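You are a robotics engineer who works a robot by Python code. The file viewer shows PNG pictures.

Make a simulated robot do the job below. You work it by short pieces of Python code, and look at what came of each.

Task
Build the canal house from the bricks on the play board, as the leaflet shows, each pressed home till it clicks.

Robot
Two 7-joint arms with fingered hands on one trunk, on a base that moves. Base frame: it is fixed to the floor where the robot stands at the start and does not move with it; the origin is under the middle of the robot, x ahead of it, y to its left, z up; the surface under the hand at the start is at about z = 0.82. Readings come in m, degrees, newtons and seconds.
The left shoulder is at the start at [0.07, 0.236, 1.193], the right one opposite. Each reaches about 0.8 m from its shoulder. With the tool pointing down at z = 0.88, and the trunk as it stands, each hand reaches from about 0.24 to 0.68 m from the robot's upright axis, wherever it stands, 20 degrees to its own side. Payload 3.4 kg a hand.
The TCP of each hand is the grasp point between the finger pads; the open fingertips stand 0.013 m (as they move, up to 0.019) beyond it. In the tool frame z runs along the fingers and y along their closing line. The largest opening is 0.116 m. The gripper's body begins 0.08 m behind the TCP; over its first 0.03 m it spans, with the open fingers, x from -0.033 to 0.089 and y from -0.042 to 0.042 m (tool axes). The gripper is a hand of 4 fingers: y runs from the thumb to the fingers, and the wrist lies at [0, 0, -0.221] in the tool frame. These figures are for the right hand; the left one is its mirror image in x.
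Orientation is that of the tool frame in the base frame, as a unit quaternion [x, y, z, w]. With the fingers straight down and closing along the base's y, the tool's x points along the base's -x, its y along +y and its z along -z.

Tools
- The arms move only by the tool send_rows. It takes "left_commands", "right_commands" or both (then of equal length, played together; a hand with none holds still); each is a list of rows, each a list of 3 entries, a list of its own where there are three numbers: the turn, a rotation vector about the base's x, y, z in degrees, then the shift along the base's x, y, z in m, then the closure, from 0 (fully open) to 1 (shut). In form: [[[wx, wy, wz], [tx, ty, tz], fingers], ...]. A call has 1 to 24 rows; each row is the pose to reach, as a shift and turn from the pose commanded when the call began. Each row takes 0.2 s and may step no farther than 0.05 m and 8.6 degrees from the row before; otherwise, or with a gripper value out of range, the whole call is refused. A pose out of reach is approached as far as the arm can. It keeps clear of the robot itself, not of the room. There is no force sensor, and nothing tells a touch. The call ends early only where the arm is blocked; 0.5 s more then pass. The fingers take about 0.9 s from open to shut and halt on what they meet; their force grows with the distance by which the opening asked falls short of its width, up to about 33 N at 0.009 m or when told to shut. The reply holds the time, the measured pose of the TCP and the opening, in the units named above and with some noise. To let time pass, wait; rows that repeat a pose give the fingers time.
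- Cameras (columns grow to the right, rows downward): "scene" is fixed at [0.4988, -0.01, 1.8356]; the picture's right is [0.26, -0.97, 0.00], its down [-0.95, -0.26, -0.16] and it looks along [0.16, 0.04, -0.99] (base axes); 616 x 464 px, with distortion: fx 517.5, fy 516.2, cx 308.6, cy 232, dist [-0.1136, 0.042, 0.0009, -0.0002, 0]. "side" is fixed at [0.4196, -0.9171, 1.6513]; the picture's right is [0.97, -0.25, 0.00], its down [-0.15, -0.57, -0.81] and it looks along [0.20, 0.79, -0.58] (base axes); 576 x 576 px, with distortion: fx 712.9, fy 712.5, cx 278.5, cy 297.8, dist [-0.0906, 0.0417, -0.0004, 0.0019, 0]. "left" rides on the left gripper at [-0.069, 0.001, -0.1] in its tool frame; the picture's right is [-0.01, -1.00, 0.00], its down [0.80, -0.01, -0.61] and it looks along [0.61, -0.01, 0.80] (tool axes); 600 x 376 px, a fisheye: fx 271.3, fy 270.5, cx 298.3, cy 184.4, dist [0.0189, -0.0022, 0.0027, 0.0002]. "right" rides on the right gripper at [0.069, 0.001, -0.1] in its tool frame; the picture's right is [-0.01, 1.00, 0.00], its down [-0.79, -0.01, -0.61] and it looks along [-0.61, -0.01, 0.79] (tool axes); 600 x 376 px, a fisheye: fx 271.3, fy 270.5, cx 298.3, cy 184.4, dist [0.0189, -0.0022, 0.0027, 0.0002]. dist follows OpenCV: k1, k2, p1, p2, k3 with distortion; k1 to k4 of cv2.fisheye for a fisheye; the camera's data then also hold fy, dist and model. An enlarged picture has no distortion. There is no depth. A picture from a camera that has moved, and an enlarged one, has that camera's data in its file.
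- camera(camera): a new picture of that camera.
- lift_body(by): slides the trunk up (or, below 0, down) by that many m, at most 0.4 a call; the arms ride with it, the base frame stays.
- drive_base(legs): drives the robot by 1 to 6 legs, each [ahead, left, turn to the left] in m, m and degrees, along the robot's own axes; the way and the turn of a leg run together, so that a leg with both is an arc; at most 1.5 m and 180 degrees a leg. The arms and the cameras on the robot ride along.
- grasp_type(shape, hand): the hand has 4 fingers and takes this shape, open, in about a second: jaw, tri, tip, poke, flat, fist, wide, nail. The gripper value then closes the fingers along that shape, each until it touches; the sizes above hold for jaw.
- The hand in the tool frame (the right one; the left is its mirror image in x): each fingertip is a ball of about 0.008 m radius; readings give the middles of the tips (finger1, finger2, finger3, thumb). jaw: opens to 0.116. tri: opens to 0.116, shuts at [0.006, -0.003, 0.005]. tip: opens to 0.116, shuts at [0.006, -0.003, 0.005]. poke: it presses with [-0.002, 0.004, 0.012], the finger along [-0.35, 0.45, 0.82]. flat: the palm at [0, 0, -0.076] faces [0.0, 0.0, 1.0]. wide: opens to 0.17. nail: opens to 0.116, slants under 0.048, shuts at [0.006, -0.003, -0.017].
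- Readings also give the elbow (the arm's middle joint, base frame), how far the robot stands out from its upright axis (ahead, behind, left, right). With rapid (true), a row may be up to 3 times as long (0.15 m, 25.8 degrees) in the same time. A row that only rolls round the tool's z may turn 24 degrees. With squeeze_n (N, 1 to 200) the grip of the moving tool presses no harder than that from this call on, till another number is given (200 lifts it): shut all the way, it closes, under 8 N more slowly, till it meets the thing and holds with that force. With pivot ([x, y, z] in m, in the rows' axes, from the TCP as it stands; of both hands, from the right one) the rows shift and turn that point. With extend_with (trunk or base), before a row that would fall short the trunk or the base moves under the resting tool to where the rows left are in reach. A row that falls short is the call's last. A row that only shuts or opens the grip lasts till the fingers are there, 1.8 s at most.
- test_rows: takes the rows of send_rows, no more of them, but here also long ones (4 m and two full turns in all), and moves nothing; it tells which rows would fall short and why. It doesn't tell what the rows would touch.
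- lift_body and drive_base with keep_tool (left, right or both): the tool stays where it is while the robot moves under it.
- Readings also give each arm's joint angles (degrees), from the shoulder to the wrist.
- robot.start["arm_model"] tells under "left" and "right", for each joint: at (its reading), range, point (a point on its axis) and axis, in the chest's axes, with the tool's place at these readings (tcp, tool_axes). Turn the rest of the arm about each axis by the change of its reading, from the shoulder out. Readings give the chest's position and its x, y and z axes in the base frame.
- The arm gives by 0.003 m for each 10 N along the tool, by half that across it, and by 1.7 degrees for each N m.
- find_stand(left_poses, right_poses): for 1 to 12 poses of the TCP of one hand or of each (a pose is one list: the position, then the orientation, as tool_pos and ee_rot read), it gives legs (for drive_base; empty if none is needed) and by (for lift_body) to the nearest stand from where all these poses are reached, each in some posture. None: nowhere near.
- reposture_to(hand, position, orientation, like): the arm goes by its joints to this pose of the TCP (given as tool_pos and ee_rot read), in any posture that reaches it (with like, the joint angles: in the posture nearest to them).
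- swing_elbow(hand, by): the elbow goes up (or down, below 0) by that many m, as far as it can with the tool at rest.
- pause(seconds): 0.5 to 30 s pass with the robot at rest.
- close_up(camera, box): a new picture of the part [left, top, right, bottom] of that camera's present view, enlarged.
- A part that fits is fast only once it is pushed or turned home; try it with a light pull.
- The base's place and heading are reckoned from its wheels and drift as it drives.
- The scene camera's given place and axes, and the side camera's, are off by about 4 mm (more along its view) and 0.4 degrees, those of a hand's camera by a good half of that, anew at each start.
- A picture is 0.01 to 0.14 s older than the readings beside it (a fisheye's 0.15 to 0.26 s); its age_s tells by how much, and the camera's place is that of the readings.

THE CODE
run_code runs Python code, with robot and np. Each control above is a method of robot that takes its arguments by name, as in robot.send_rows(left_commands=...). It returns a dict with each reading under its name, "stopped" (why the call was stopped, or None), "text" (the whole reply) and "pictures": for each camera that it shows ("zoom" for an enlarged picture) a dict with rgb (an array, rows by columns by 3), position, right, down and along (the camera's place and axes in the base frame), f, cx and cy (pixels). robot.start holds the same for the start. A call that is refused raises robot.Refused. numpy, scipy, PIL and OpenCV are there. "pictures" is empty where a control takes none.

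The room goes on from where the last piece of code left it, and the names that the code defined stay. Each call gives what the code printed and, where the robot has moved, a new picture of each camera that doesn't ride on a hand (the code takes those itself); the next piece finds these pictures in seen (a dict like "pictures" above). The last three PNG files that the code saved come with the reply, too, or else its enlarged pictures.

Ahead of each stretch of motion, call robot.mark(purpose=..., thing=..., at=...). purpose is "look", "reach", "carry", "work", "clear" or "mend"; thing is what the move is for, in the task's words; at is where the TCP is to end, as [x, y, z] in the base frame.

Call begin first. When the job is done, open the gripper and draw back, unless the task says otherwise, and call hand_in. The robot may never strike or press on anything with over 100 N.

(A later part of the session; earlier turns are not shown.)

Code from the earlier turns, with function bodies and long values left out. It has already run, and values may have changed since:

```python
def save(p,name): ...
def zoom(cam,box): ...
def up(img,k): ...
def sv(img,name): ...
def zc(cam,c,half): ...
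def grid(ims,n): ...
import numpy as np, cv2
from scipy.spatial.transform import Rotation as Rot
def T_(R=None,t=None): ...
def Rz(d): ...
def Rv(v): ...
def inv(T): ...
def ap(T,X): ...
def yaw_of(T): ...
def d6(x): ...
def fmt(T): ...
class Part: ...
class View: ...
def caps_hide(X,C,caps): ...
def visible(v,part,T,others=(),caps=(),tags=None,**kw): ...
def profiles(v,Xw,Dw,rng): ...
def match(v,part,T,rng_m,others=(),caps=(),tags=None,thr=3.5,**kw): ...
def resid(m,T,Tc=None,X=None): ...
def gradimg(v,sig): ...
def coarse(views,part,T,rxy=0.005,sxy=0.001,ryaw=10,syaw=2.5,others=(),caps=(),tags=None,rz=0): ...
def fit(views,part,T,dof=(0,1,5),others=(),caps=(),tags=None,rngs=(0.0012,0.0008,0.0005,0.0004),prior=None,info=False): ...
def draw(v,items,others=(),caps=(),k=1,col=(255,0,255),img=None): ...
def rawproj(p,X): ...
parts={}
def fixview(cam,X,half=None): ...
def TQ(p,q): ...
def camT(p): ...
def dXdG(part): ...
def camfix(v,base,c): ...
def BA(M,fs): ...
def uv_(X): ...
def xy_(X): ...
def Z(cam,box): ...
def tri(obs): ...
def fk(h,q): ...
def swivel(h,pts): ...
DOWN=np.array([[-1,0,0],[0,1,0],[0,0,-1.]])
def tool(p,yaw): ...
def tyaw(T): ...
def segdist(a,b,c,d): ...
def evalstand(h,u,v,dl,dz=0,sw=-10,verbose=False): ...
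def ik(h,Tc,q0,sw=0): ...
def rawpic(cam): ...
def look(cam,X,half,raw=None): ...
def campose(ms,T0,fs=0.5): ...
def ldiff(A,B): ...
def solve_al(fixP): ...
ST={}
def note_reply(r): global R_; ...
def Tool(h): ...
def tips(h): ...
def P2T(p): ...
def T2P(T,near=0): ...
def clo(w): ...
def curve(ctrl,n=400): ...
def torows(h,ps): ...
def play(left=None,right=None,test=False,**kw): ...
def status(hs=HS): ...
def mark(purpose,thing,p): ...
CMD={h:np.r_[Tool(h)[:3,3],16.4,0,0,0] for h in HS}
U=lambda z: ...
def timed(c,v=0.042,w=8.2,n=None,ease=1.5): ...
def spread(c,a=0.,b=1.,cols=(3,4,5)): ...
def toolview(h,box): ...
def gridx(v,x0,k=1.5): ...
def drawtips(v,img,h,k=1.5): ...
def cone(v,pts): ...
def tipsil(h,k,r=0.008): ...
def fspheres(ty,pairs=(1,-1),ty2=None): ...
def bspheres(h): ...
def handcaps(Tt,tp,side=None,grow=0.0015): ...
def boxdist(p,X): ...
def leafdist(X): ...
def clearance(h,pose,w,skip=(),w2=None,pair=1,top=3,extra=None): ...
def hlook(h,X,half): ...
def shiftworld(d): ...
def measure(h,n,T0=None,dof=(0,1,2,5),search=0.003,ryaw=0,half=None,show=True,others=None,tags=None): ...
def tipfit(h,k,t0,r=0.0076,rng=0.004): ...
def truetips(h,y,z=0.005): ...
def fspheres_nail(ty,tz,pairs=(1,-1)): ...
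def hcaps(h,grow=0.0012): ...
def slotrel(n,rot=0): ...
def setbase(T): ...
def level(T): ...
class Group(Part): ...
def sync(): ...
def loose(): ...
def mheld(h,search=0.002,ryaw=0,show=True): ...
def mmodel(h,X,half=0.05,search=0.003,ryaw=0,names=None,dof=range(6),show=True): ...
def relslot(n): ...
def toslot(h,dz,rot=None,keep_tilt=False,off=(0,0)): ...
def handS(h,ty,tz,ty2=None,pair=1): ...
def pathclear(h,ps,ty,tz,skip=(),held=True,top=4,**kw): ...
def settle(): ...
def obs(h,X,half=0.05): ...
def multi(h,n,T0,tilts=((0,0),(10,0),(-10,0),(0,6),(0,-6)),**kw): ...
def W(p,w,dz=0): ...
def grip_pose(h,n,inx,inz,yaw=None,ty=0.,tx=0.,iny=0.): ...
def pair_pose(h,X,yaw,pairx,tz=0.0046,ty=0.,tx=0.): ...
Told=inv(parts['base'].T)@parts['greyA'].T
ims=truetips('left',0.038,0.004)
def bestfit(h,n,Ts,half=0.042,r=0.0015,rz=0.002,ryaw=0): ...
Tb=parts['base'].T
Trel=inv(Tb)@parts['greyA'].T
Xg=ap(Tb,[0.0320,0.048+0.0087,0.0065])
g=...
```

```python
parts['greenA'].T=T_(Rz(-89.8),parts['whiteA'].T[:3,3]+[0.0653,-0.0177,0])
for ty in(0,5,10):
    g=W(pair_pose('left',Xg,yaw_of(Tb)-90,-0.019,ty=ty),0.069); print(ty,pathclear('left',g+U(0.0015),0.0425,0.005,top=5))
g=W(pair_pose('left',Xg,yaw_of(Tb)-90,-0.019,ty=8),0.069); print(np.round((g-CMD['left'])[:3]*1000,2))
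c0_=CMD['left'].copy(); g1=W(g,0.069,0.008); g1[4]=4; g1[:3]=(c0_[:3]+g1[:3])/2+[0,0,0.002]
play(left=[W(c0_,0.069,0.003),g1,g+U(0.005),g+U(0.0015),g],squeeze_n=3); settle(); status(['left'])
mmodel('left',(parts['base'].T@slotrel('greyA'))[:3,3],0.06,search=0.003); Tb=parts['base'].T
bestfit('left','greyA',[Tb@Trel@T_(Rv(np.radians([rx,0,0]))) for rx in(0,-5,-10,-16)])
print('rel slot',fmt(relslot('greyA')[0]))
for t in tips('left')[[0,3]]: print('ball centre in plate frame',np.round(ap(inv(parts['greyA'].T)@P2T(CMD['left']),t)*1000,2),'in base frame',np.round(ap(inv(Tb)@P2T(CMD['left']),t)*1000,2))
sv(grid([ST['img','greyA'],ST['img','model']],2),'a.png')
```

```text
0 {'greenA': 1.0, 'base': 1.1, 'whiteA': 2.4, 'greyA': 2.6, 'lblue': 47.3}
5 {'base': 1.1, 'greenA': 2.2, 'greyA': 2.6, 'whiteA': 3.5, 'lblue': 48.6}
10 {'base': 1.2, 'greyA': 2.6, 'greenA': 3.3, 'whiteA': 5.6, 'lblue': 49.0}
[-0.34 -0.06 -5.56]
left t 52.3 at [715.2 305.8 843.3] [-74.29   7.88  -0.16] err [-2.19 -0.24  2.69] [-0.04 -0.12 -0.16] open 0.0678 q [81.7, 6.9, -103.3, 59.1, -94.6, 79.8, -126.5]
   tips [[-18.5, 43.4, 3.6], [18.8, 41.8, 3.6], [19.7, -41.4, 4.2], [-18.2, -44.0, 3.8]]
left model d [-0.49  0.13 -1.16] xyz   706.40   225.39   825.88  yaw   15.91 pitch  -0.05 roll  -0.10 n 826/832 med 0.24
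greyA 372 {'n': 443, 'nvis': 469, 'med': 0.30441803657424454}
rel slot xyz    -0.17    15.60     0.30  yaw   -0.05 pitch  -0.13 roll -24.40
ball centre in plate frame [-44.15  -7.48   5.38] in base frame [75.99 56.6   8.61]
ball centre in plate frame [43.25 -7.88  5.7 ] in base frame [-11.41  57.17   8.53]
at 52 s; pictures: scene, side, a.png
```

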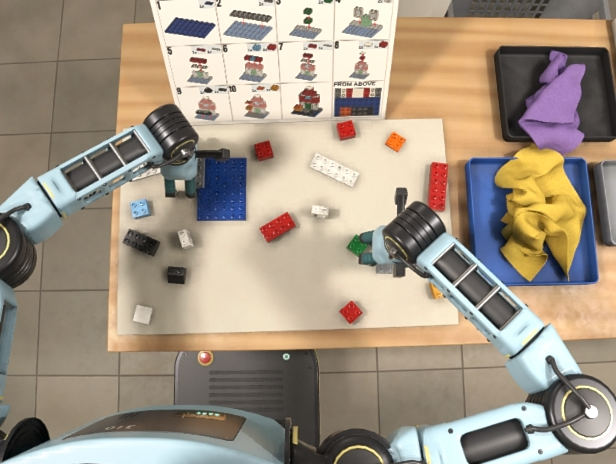

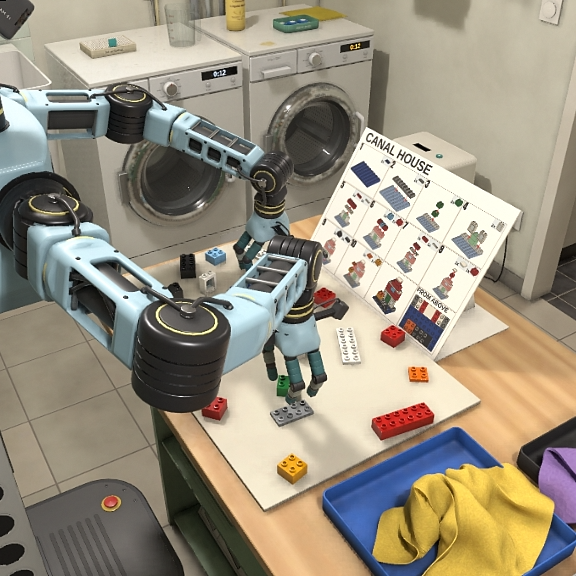

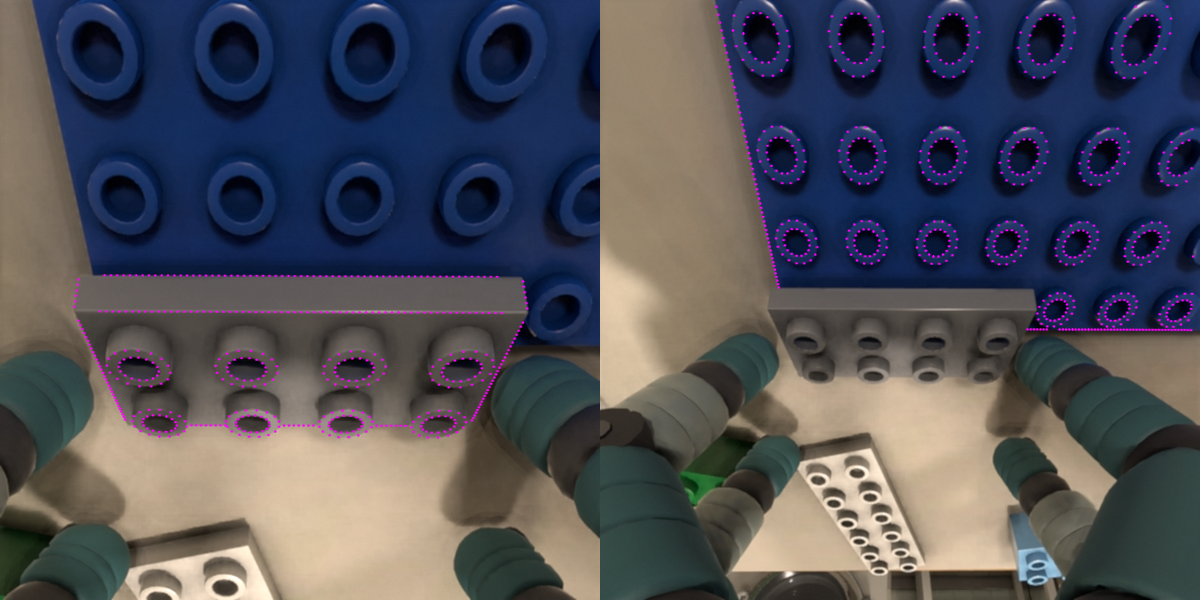

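```python
g=CMD['left'].copy(); g[2]+=0.0005
play(left=[W(g,0.060)],squeeze_n=3); settle(); status(['left'])
mmodel('left',(parts['base'].T@slotrel('greyA'))[:3,3],0.06,search=0.002); Tb=parts['base'].T
bestfit('left','greyA',[Tb@Trel@T_(Rv(np.radians([rx,0,0]))) for rx in(0,-5)])
print('rel slot',fmt(relslot('greyA')[0]))
o=[tipfit('left',k,[-0.019,sy*0.039,0.003]) for k,sy in((0,1),(3,-1))]
for t in list(tips('left')[[0,3]])+[x[0] for x in o]: print(np.round(t*1000,1),'ball centre in plate frame',np.round(ap(inv(parts['greyA'].T)@P2T(CMD['left']),t)*1000,2),'in base frame',np.round(ap(inv(Tb)@P2T(CMD['left']),t)*1000,2))
sv(grid([ST['img','greyA'],grid([x[1] for x in o],1)],2),'a.png')
```

```text
left t 53.7 at [716.7 305.5 844.7] [-7.439e+01  7.870e+00 -1.000e-02] err [-0.62 -0.54  3.58] [-0.13 -0.13 -0.01] open 0.057 q [81.8, 7.1, -103.2, 59.4, -94.6, 79.8, -126.4]
   tips [[-19.0, 37.4, 3.5], [19.5, 36.2, 5.3], [18.9, -35.8, 4.5], [-18.0, -37.0, 4.8]]
left model d [ 0.16 -0.4  -0.08] xyz   706.56   224.99   825.80  yaw   15.74 pitch   0.06 roll   0.02 n 808/813 med 0.24
greyA 359 {'n': 429, 'nvis': 449, 'med': 0.28014451874562696}
rel slot xyz     0.11    15.44     0.38  yaw   -0.23 pitch  -0.18 roll -24.51
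[-19.   37.4   3.5] ball centre in plate frame [-37.61  -7.64   6.07] in base frame [69.75 56.76  9.25]
[-18.  -37.    4.8] ball centre in plate frame [36.8  -8.83  5.53] in base frame [-4.65 57.92  8.03]
[-19.   36.9   0.7] ball centre in plate frame [-37.15  -6.13   8.44] in base frame [69.29 56.37 12.03]
[-19.  -36.5  -0. ] ball centre in plate frame [36.23 -5.39  9.07] in base frame [-4.1  56.26 12.68]
at 54 s; pictures: scene, side, a.png
```

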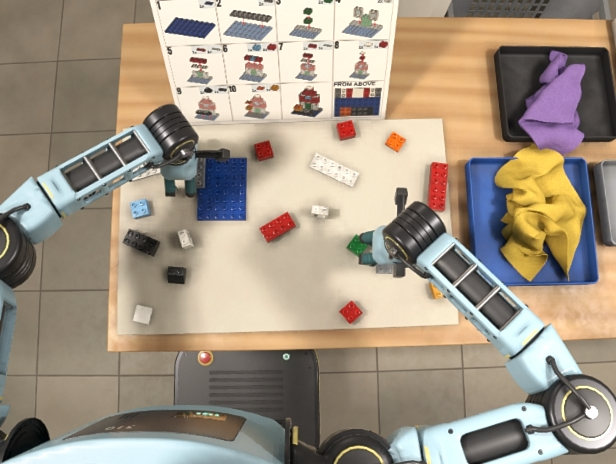

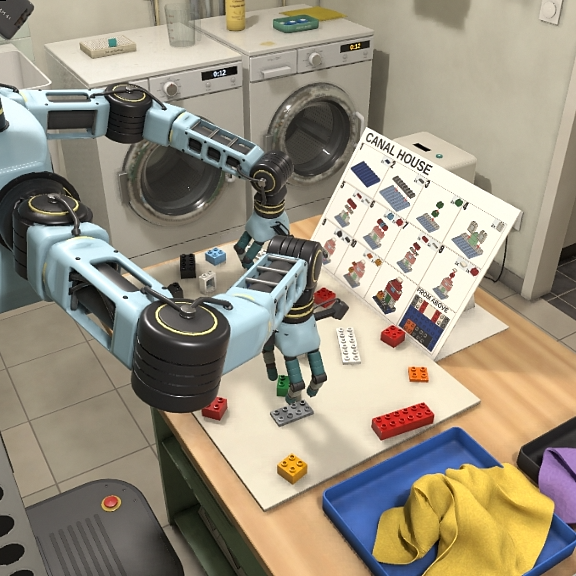

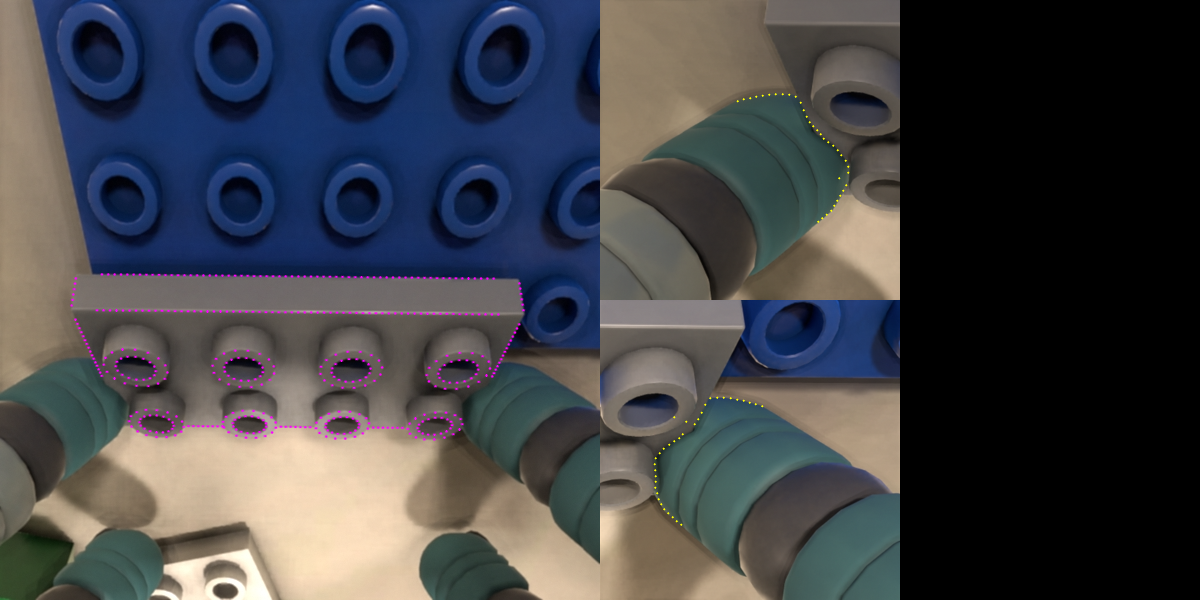

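```python
g=CMD['left'].copy(); H0=inv(P2T(g))@parts['greyA'].T
play(left=[g+U(z) for z in(0.003,0.007,0.012,0.018,0.022,0.023)]); settle(); status(['left'])
Tt=P2T(CMD['left']); pin=ap(Tt,[-0.019,0,0.004])
def rotabout(T,X,ax,deg): return T_(None,X)@T_(Rv(np.radians(deg)*np.array(ax)))@T_(None,-np.array(X))@T
bestfit('left','greyA',[rotabout(Tt@H0,pin,Tb[:3,0],a) for a in(0,8,16,24,32)]+[Tb@Trel],r=0.002,rz=0.003)
mmodel('left',(parts['base'].T@slotrel('greyA'))[:3,3],0.06,search=0.003); Tb=parts['base'].T
print('rel slot',fmt(relslot('greyA')[0])); print('pinch in plate',np.round(ap(inv(parts['greyA'].T),pin)*1000,2))
sv(grid([ST['img','greyA'],ST['img','model']],2),'a.png')
```

```text
left t 55.9 at [716.4 305.  864.6] [-7.438e+01  8.070e+00 -4.000e-02] err [-0.94 -1.05  0.47] [-0.13  0.07 -0.04] open 0.059 q [84.0, 8.0, -102.4, 61.7, -93.8, 82.0, -125.6]
   tips [[-18.8, 37.7, 4.9], [18.7, 38.1, 4.9], [19.3, -37.6, 4.0], [-18.1, -38.0, 3.8]]
greyA 379 {'n': 449, 'nvis': 470, 'med': 0.26077846079622613}
left model d [-0.09 -1.01  2.73] xyz   706.47   223.98   828.53  yaw   15.41 pitch   0.04 roll  -0.21 n 664/665 med 0.21
rel slot xyz    -0.07    15.31     0.30  yaw   -0.06 pitch  -0.18 roll -25.05
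pinch in plate [-5.000e-01 -2.000e-02  2.485e+01]
at 56 s; pictures: scene, side, a.png
```

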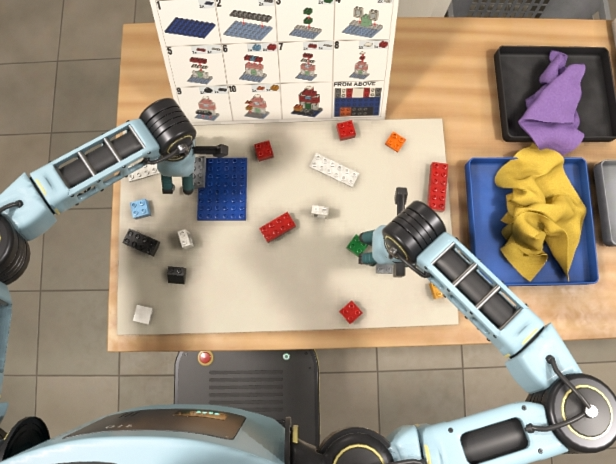

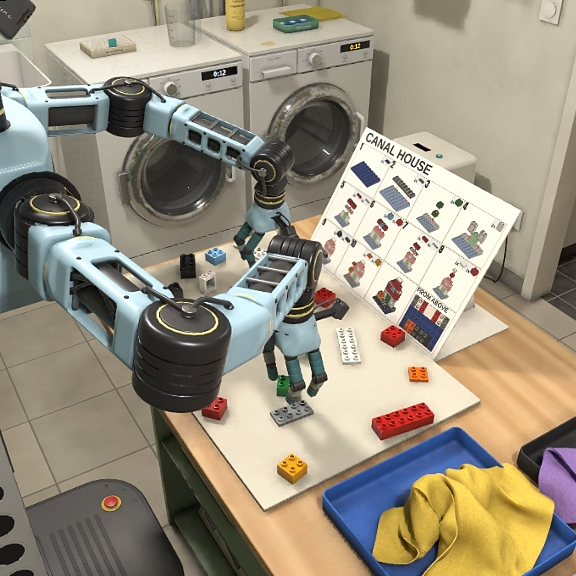

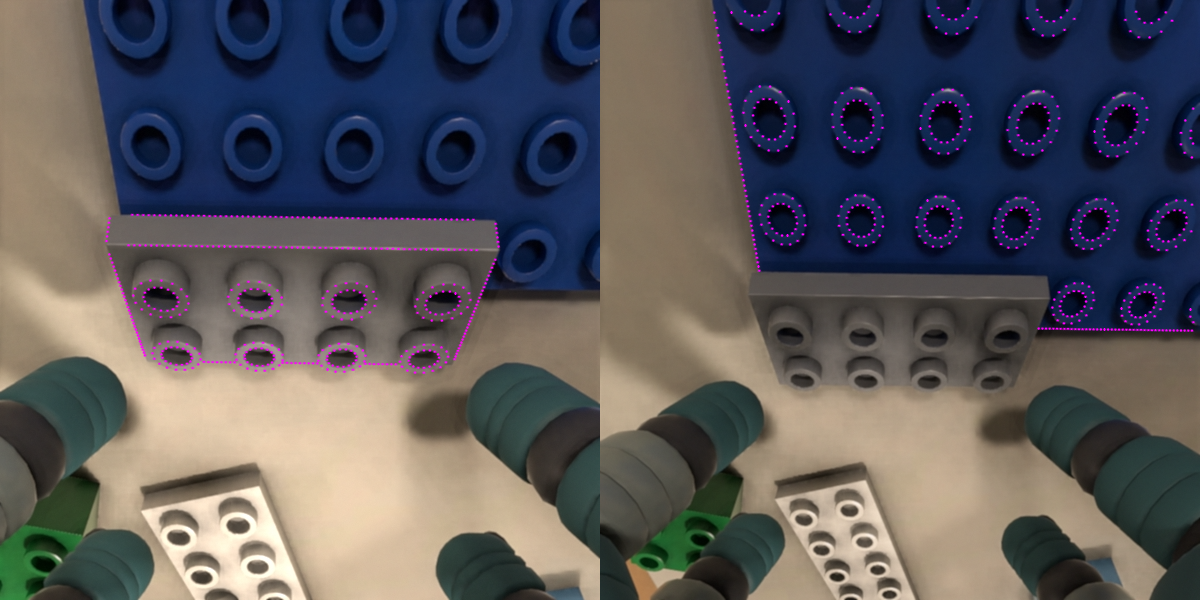

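```python
def bite_pose(h,Tp,clear,ref,ty=0.,zt=-0.0176,dx=0.,H=0.0064):
    """near nail pair on the middle of plate Tp, nail tips 'clear' above its top; tool axes follow the plate"""
    px=-0.019 if h=='left' else 0.019; best=None
    for k in(0,90,180,270):
        R=Tp[:3,:3]@Rz(k)@Rot.from_euler('Y',ty,degrees=True).as_matrix()@DOWN
        T=T_(R,ap(Tp,[dx,0,H+clear+0.0086])-R@[px,0,zt]); p=T2P(T,ref)
        if best is None or abs(p[3]-ref)<abs(best[3]-ref): best=p
    return np.r_[best,CMD[h][6]]
parts['greyA'].T=parts['greyA'].T
g=bite_pose('left',parts['greyA'].T,0.001,15); print(np.round(g,4))
nrm=parts['greyA'].T[:3,2]
def N(p,d): q=p.copy(); q[:3]+=nrm*d; return q
print(pathclear('left',g,0.020,-0.0176,top=5,skip=['greyA']))
hov=N(g,0.062); hov[5]=-10
c=spread(curve([CMD['left'],CMD['left']+U(0.02),hov]),0.1,1); ps=timed(c)
print(len(ps),pathclear('left',ps,0.038,0.005),pathclear('left',hov,0.066,0.011),play(left=ps,test=True).split('\n')[0])
```

```text
[  0.7065   0.2724   0.8335  15.3541  -0.1435 -25.2654   0.4828]
{'whiteA': 7.4, 'base': 10.7, 'lblue': 23.8, 'greenA': 43.1, 'leaflet': 69.0}
13 {'greyA': 10.5, 'base': 16.8, 'greenA': 17.7, 'whiteA': 22.4} {'lblue': 22.0, 'whiteA': 22.1, 'base': 42.9, 'greyA': 44.1} every row is in reach
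at 56 s; pictures: scene, side
```

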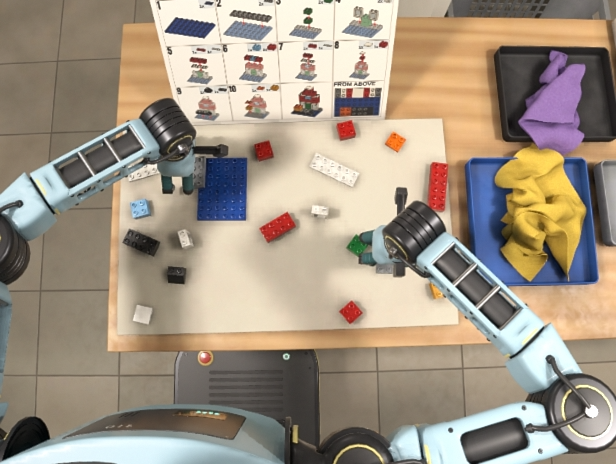

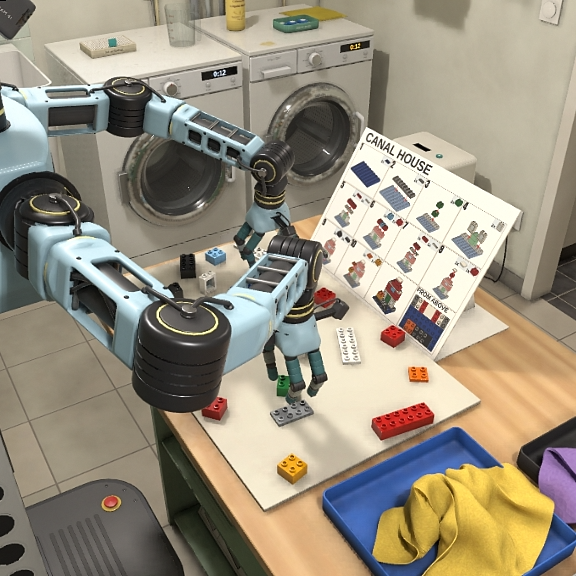

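```python
mark('mend','grey plate',g)
play(left=ps); note_reply(robot.grasp_type(shape='nail',hand='left')); CMD['left'][6]=0
g4=W(N(g,0.004),0.022); a=W(N(g,0.04),0.03); a[5]=-19
play(left=[W(CMD['left'],0.06)]+list(timed(curve([W(CMD['left'],0.06),a,W(N(g,0.015),0.022),g4]),v=0.018))); settle(); status(['left'])
Trel=inv(parts['base'].T)@parts['greyA'].T
mmodel('left',(parts['base'].T@slotrel('greyA'))[:3,3],0.06,search=0.004); Tb=parts['base'].T
bestfit('left','greyA',[Tb@Trel]); print('rel slot',fmt(relslot('greyA')[0])); print('in tool',fmt(inv(P2T(CMD['left']))@parts['greyA'].T))
print('goal - now',np.round(inv(P2T(CMD['left']))[:3,:3]@(bite_pose('left',parts['greyA'].T,0.001,15)-CMD['left'])[:3]*1000,2))
sv(grid([ST['img','greyA'],ST['img','model']],2),'a.png')
```

```text
left t 63.6 at [704.  273.8 838.1] [ 15.51  -0.   -25.24] err [-2.07 -0.28  0.92] [0.15 0.14 0.03] open 0.0227 q [73.2, 26.8, -93.4, 76.4, -83.7, 57.2, -46.8]
   tips [[-18.9, 18.5, -17.5], [19.4, 19.3, -16.4], [19.0, -18.8, -17.2], [-19.1, -18.9, -18.1]]
left model d [-0.01  1.67 -1.07] xyz   706.45   225.65   827.46  yaw   15.29 pitch  -0.61 roll  -0.01 n 1214/1267 med 0.38
greyA 276 {'n': 404, 'nvis': 427, 'med': 0.39986391293359264}
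rel slot xyz     0.22    15.55     0.61  yaw    0.07 pitch  -0.08 roll -24.66
in tool xyz   -19.73     1.70     1.86  yaw    0.22 pitch  -0.50 roll 179.40
goal - now [-0.75  1.79  3.62]
at 64 s; pictures: scene, side, a.png
```

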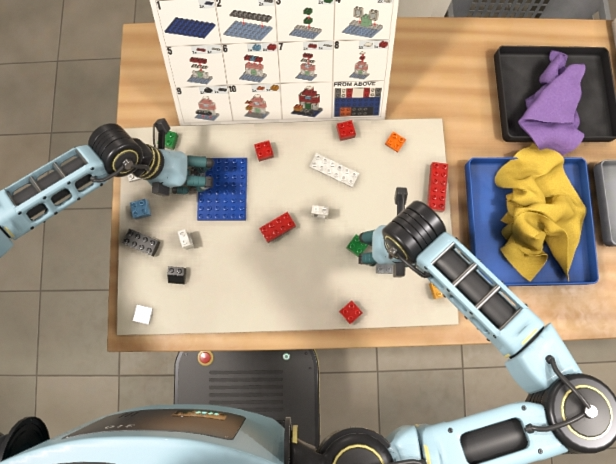

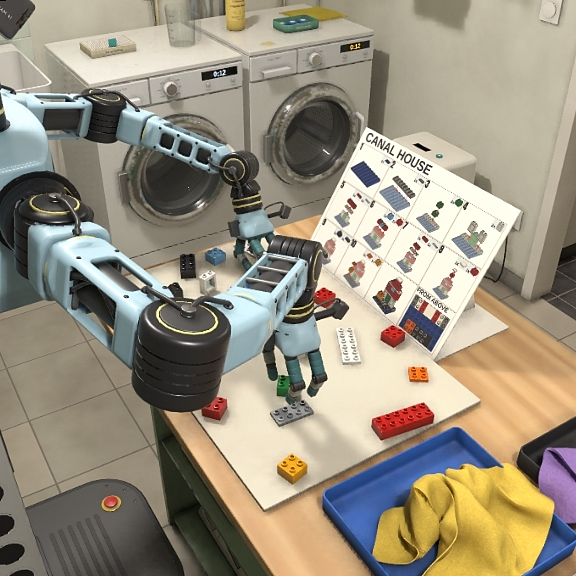

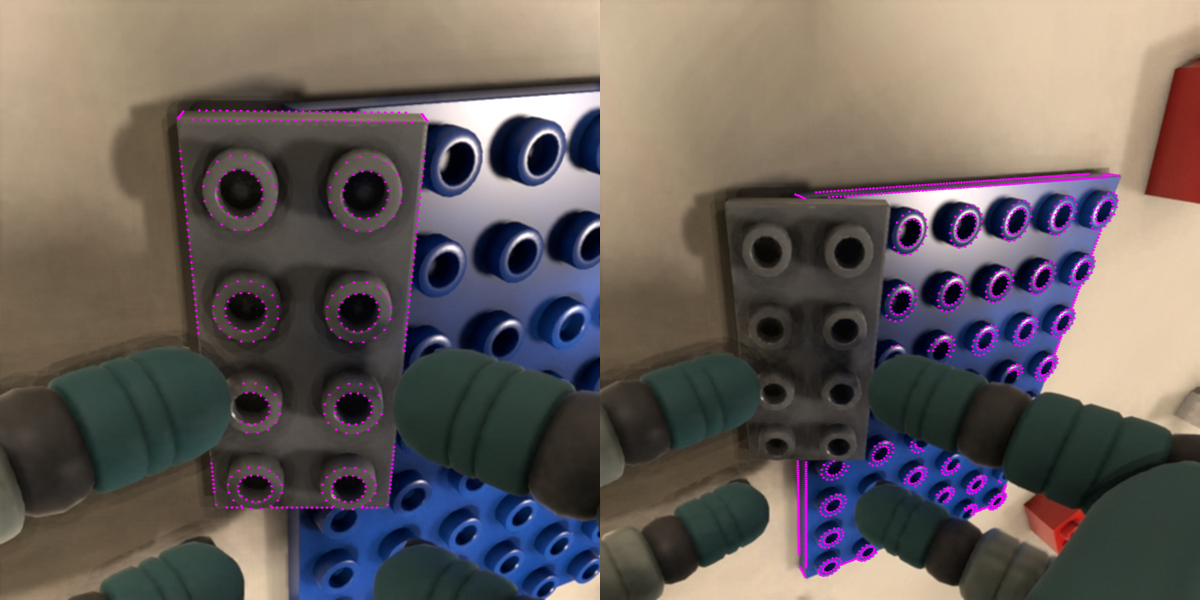

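```python
def keeprot(g,h):
    """same place for the near pair, but with the present tilt"""
    px=-0.019 if h=='left' else 0.019; q=g.copy(); q[4:6]=CMD[h][4:6]
    q[:3]+=ap(P2T(g),[px,0,-0.009])-ap(P2T(q),[px,0,-0.009]); return q
g=keeprot(bite_pose('left',parts['greyA'].T,0.001,15),'left')
play(left=[N(g,0.0015),g]); settle()
mmodel('left',(parts['base'].T@slotrel('greyA'))[:3,3],0.06,search=0.002); Tb=parts['base'].T
bestfit('left','greyA',[Tb@Trel]); print('rel slot',fmt(relslot('greyA')[0])); print('in tool',fmt(inv(P2T(CMD['left']))@parts['greyA'].T))
g=keeprot(bite_pose('left',parts['greyA'].T,0.001,15),'left'); d=inv(P2T(CMD['left']))[:3,:3]@(g-CMD['left'])[:3]*1000; print('goal - now',np.round(d,2))
Tt=P2T(CMD['left'])
sv(grid([ST['img','greyA'],hlook('left',ap(Tt,[-0.019,0,-0.012]),0.025).rgb],2),'a.png')
```

```text
left model d [-0.92 -1.54  0.3 ] xyz   705.53   224.11   827.76  yaw   15.29 pitch  -0.58 roll  -0.04 n 1186/1237 med 0.37
greyA 274 {'n': 404, 'nvis': 425, 'med': 0.4135243663443071}
rel slot xyz     0.21    15.57     0.63  yaw    0.09 pitch  -0.09 roll -24.68
in tool xyz   -17.77    -1.15    -1.34  yaw    0.21 pitch  -0.49 roll 179.45
goal - now [ 1.29 -1.22  0.26]
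at 65 s; pictures: scene, side, a.png
```

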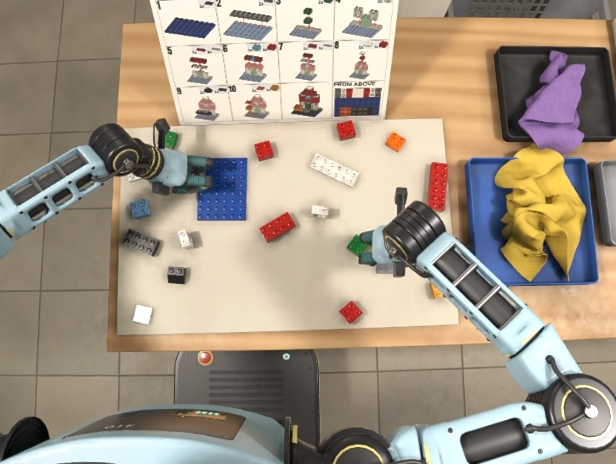

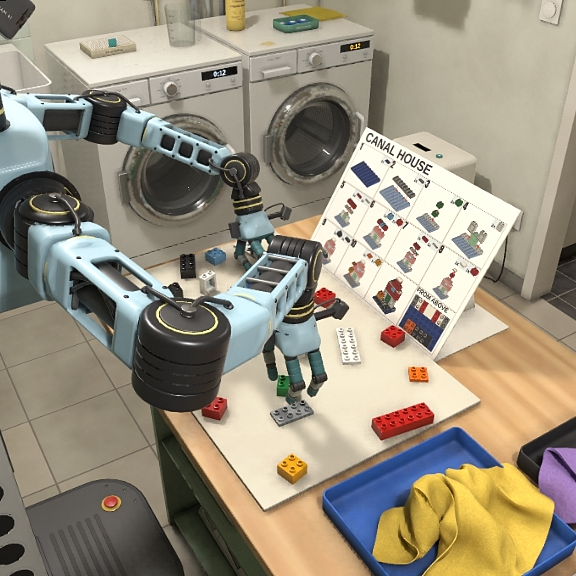

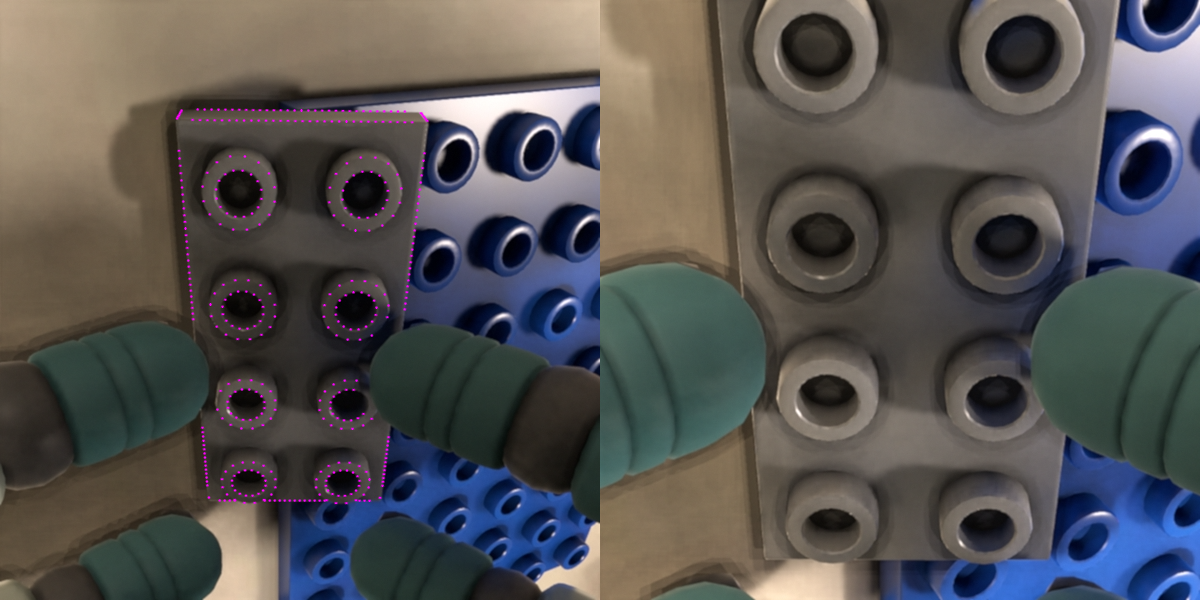

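```python
g=CMD['left']+0.8*(g-CMD['left'])
play(left=[g,g,W(g,0.007)],squeeze_n=5); status(['left'])
mmodel('left',(parts['base'].T@slotrel('greyA'))[:3,3],0.06,search=0.002); Tb=parts['base'].T
bestfit('left','greyA',[Tb@Trel,Tb@Trel@T_(Rv(np.radians([-5,0,0])))]); print('rel slot',fmt(relslot('greyA')[0])); print('in tool',fmt(inv(P2T(CMD['left']))@parts['greyA'].T))
Tt=P2T(CMD['left']); o=[tipfit('left',k,[-0.019,sy*0.014,-0.019]) for k,sy in((0,1),(3,-1))]; print([np.round(x[0]*1000,1) for x in o])
sv(grid([ST['img','greyA'],hlook('left',ap(Tt,[-0.019,0,-0.012]),0.025).rgb],2),'a.png')
```

```text
left t 66.5 at [706.8 272.9 834.3] [ 15.5    0.05 -25.19] err [ 0.81 -0.07  0.74] [0.12 0.19 0.08] open 0.0067 q [72.8, 26.5, -93.5, 75.7, -83.7, 57.0, -47.3]
   tips [[-19.6, 10.6, -18.1], [18.8, 11.0, -17.5], [19.0, -10.8, -17.8], [-19.0, -10.9, -18.9]]
left model d [ 0.05 -2.33 -0.13] xyz   705.58   221.78   827.63  yaw   15.07 pitch  -0.59 roll  -0.02 n 1128/1158 med 0.39
greyA 138 {'n': 313, 'nvis': 378, 'med': 0.7191695412548121}
rel slot xyz     1.27    16.03     1.33  yaw   -0.03 pitch   1.24 roll -16.74
in tool xyz   -19.48    -2.17    -1.26  yaw   -0.03 pitch   0.86 roll 171.50
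[array([-19. ,  10.3, -21.1]), array([-19. , -10.3, -20.4])]
at 67 s; pictures: scene, side, a.png
```

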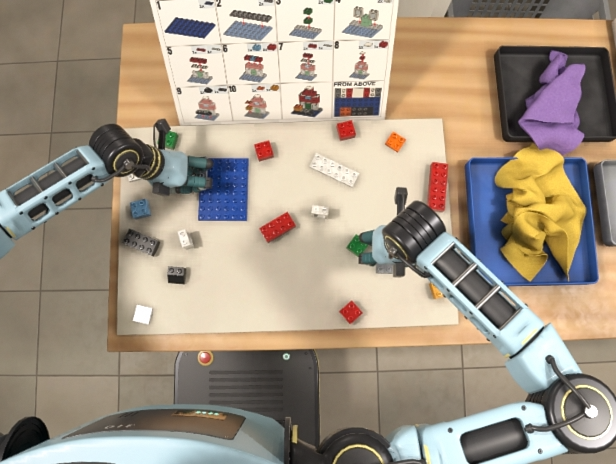

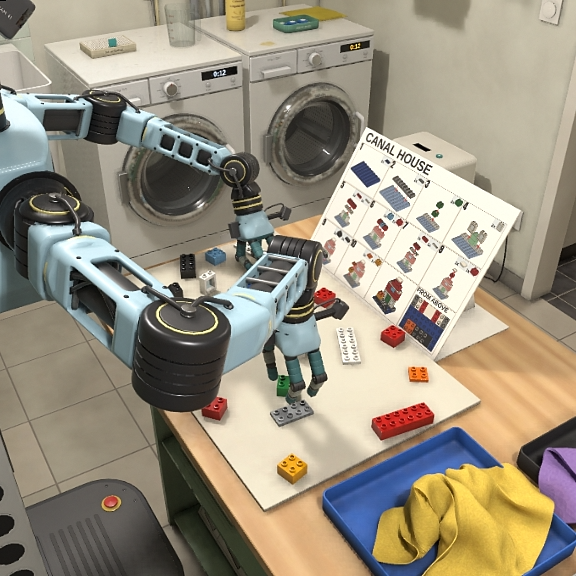

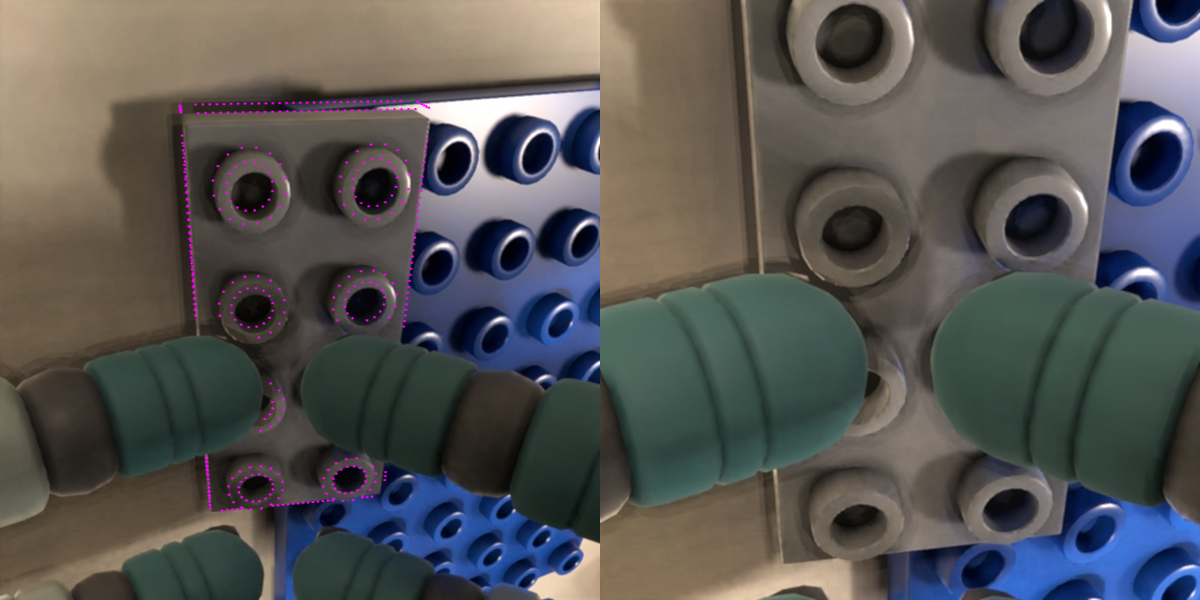

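```python
g=CMD['left'].copy()
play(left=[W(N(g,0.003),0.007),W(N(g,0.006),0.007),W(N(g,0.006),0.018),W(N(g,0.004),0.018)]); settle(); status(['left'])
mmodel('left',(parts['base'].T@slotrel('greyA'))[:3,3],0.06,search=0.003,ryaw=1); Tb=parts['base'].T
bestfit('left','greyA',[Tb@Trel@T_(Rv(np.radians([-a,0,0]))) for a in(0,6,12,18,24)]); print('rel slot',fmt(relslot('greyA')[0])); print('in tool',fmt(inv(P2T(CMD['left']))@parts['greyA'].T))
sv(grid([ST['img','greyA'],ST['img','model']],2),'a.png')
```

```text
left t 68.4 at [704.3 274.6 836. ] [ 15.43   0.1  -25.23] err [-1.27 -0.04 -1.18] [0.05 0.25 0.04] open 0.0178 q [73.0, 27.0, -93.4, 76.5, -83.7, 57.2, -47.0]
   tips [[-18.9, 17.2, -17.2], [18.6, 16.3, -16.8], [19.2, -17.0, -16.9], [-19.0, -17.7, -17.4]]
left model d [0.81 0.03 0.79] xyz   706.39   221.81   828.42  yaw   14.99 pitch  -0.59 roll  -0.04 n 1193/1235 med 0.36
greyA 315 {'n': 422, 'nvis': 439, 'med': 0.3360328314767617}
rel slot xyz     0.28    15.81     0.55  yaw    0.05 pitch   0.03 roll -14.41
in tool xyz   -19.34    -2.57     2.94  yaw    0.48 pitch  -0.23 roll 169.18
at 68 s; pictures: scene, side, a.png
```

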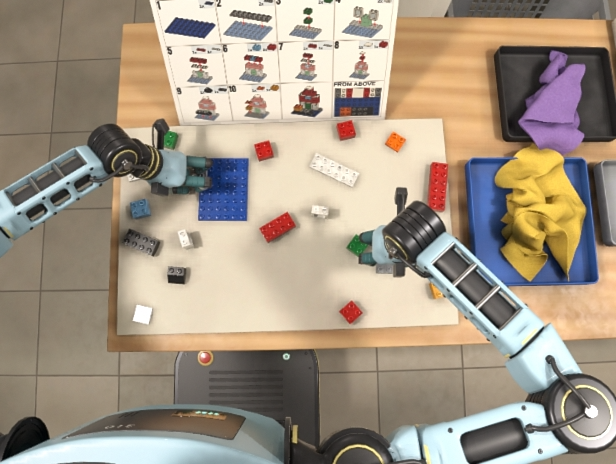

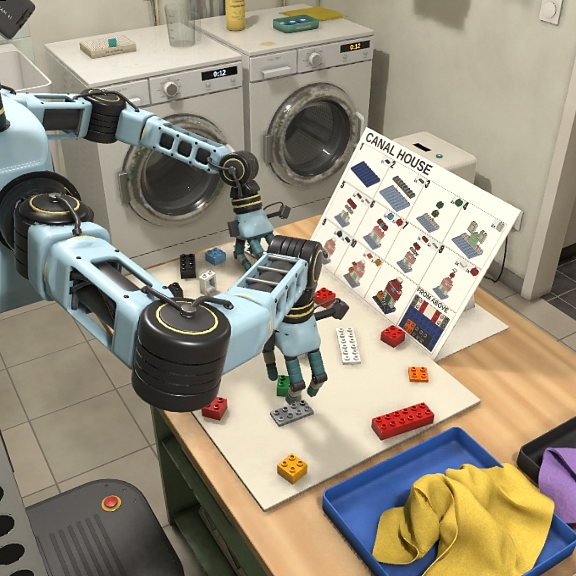

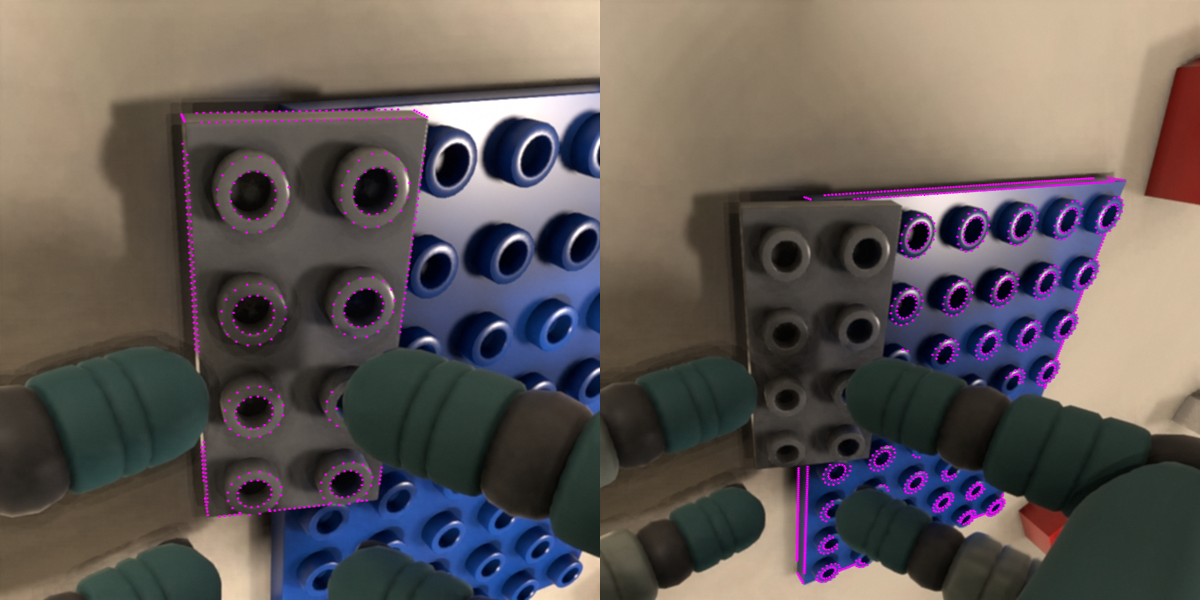

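```python
def bite_pose(h,Tp,inz,ref,ty=0.,dx=0.,rot=None):
    """near nail pair on the middle of the plate; inz = tool z of the plate's underside there"""
    px=-0.019 if h=='left' else 0.019; best=None
    for k in(0,90,180,270) if rot is None else rot:
        R=Tp[:3,:3]@Rz(k)@Rot.from_euler('Y',ty,degrees=True).as_matrix()@DOWN
        T=T_(R,ap(Tp,[dx,0,0.0064])-R@[px,0,inz-0.0064]); p=T2P(T,ref)
        if best is None or abs(p[3]-ref)<abs(best[3]-ref): best=p
    return np.r_[best,CMD[h][6]]
def inplate(h,n):
    px=-0.019 if h=='left' else 0.019; H=inv(P2T(CMD[h]))@parts[n].T; print('   plate in tool',fmt(H)); return H
Trel=inv(Tb)@parts['greyA'].T; nrm=parts['greyA'].T[:3,2]
g=N(bite_pose('left',parts['greyA'].T,-0.0033,15),0.004); c0_=CMD['left'].copy()
play(left=[N(c0_+(g-c0_)*0.3,0.002),N(c0_+(g-c0_)*0.7,0.002),N(g,0.001),g]); settle()
mmodel('left',(parts['base'].T@slotrel('greyA'))[:3,3],0.06,search=0.003); Tb=parts['base'].T
bestfit('left','greyA',[Tb@Trel]); inplate('left','greyA')
g=keeprot(bite_pose('left',parts['greyA'].T,-0.0033,15),'left'); d=g-CMD['left']; dn=nrm*(d[:3]@nrm); lat=d[:3]-dn; print('lateral',np.round(lat*1000,2))
g[:3]=CMD['left'][:3]+dn+0.6*lat
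play(left=[N(g,0.003),N(g,0.001),g]); settle(); status(['left'])
mmodel('left',(parts['base'].T@slotrel('greyA'))[:3,3],0.06,search=0.003); Tb=parts['base'].T
bestfit('left','greyA',[Tb@Trel,Tb@Trel@T_(Rv(np.radians([-5,0,0])))]); inplate('left','greyA'); print('rel slot',fmt(relslot('greyA')[0]))
Tt=P2T(CMD['left']); o=[tipfit('left',k,[-0.019,sy*0.0165,-0.019]) for k,sy in((0,1),(3,-1))]; print([np.round(x[0]*1000,1) for x in o])
sv(grid([ST['img','greyA'],hlook('left',ap(Tt,[-0.019,0,-0.012]),0.025).rgb],2),'a.png')
```

```text
left model d [0.02 0.01 0.04] xyz   706.40   221.82   828.46  yaw   14.90 pitch  -0.31 roll   0.14 n 1154/1216 med 0.36
greyA 239 {'n': 389, 'nvis': 412, 'med': 0.44407338765159843}
   plate in tool xyz   -19.11    -0.26     0.65  yaw    0.05 pitch   0.17 roll -179.68
lateral [ 0.17 -0.15  0.05]
left t 71.2 at [707.2 268.8 832.6] [ 15.15  -0.58 -14.61] err [ 0.12 -1.7   0.27] [ 0.2  -0.02 -0.16] open 0.018 q [77.0, 20.2, -98.0, 73.6, -89.5, 62.7, -39.2]
   tips [[-18.9, 17.2, -17.2], [18.6, 16.3, -16.8], [19.2, -17.0, -16.9], [-19.0, -17.7, -17.4]]
left model d [-1.29  0.58 -0.4 ] xyz   705.11   222.40   828.07  yaw   14.79 pitch  -0.31 roll   0.18 n 1127/1182 med 0.37
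greyA 256 {'n': 392, 'nvis': 410, 'med': 0.3785851394759534}
   plate in tool xyz   -17.99     0.74    -3.09  yaw   -0.00 pitch   0.14 roll -179.67
rel slot xyz     0.22    15.58     0.57  yaw    0.12 pitch  -0.10 roll -14.95
[array([-19. ,  16.7, -19.4]), array([-19. , -16.6, -19.3])]
at 71 s; pictures: scene, side, a.png
```

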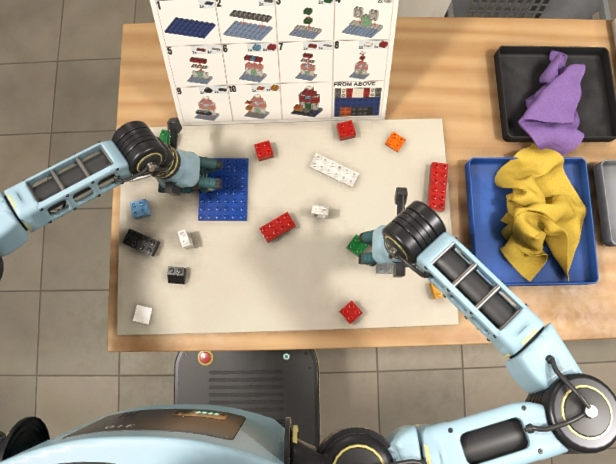

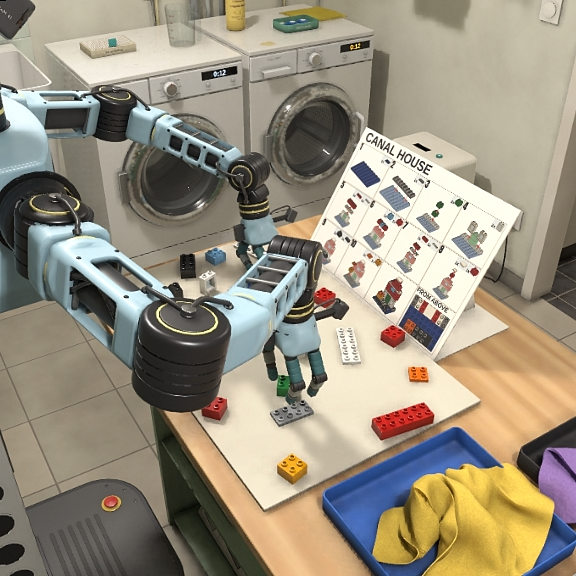

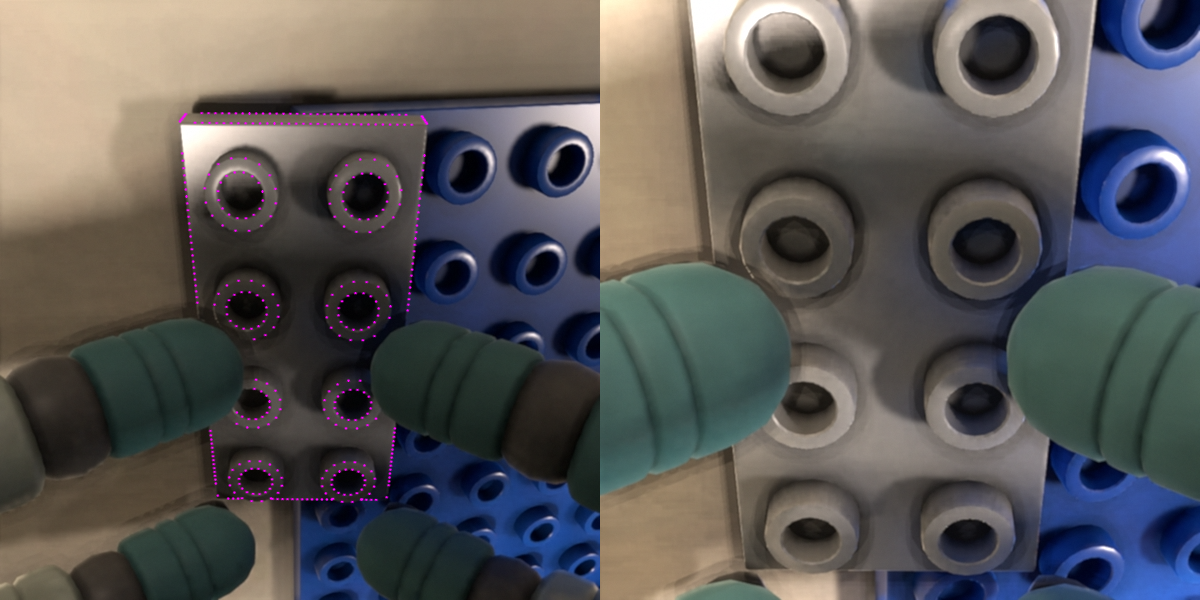

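```python
g=N(CMD['left'],-0.0008)
play(left=[g,W(g,0.007)],squeeze_n=5); settle(); status(['left'])
mmodel('left',(parts['base'].T@slotrel('greyA'))[:3,3],0.06,search=0.003); Tb=parts['base'].T
bestfit('left','greyA',[Tb@Trel@T_(Rv(np.radians([a,0,0]))) for a in(0,-6,6)]); inplate('left','greyA'); print('rel slot',fmt(relslot('greyA')[0]))
Tt=P2T(CMD['left']); o=[tipfit('left',k,[-0.019,sy*0.013,-0.019]) for k,sy in((0,1),(3,-1))]; print([np.round(x[0]*1000,1) for x in o])
sv(grid([ST['img','greyA'],hlook('left',ap(Tt,[-0.019,0,-0.012]),0.025).rgb],2),'a.png')
```

```text
left t 72.6 at [706.7 271.4 832.5] [ 15.19  -0.68 -14.65] err [-0.53  1.03  0.94] [ 0.24 -0.13 -0.21] open 0.006 q [77.0, 20.3, -98.0, 73.6, -89.6, 62.7, -39.2]
   tips [[-19.7, 8.9, -19.2], [19.7, 9.2, -19.2], [20.0, -8.8, -18.7], [-18.8, -10.6, -18.7]]
left model d [ 2.85 -0.36  0.11] xyz   707.97   222.04   828.17  yaw   16.09 pitch   0.06 roll   0.11 n 888/1100 med 0.75
greyA 136 {'n': 265, 'nvis': 324, 'med': 0.5402879853866249}
   plate in tool xyz   -19.17     0.21    -3.92  yaw   -1.93 pitch   1.16 roll 177.82
rel slot xyz    -0.22    15.44     0.90  yaw    0.44 pitch   0.99 roll -12.39
[array([-19. ,   8. , -22.1]), array([-19. ,  -9.3, -20.7])]
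at 73 s; pictures: scene, side, a.png
```

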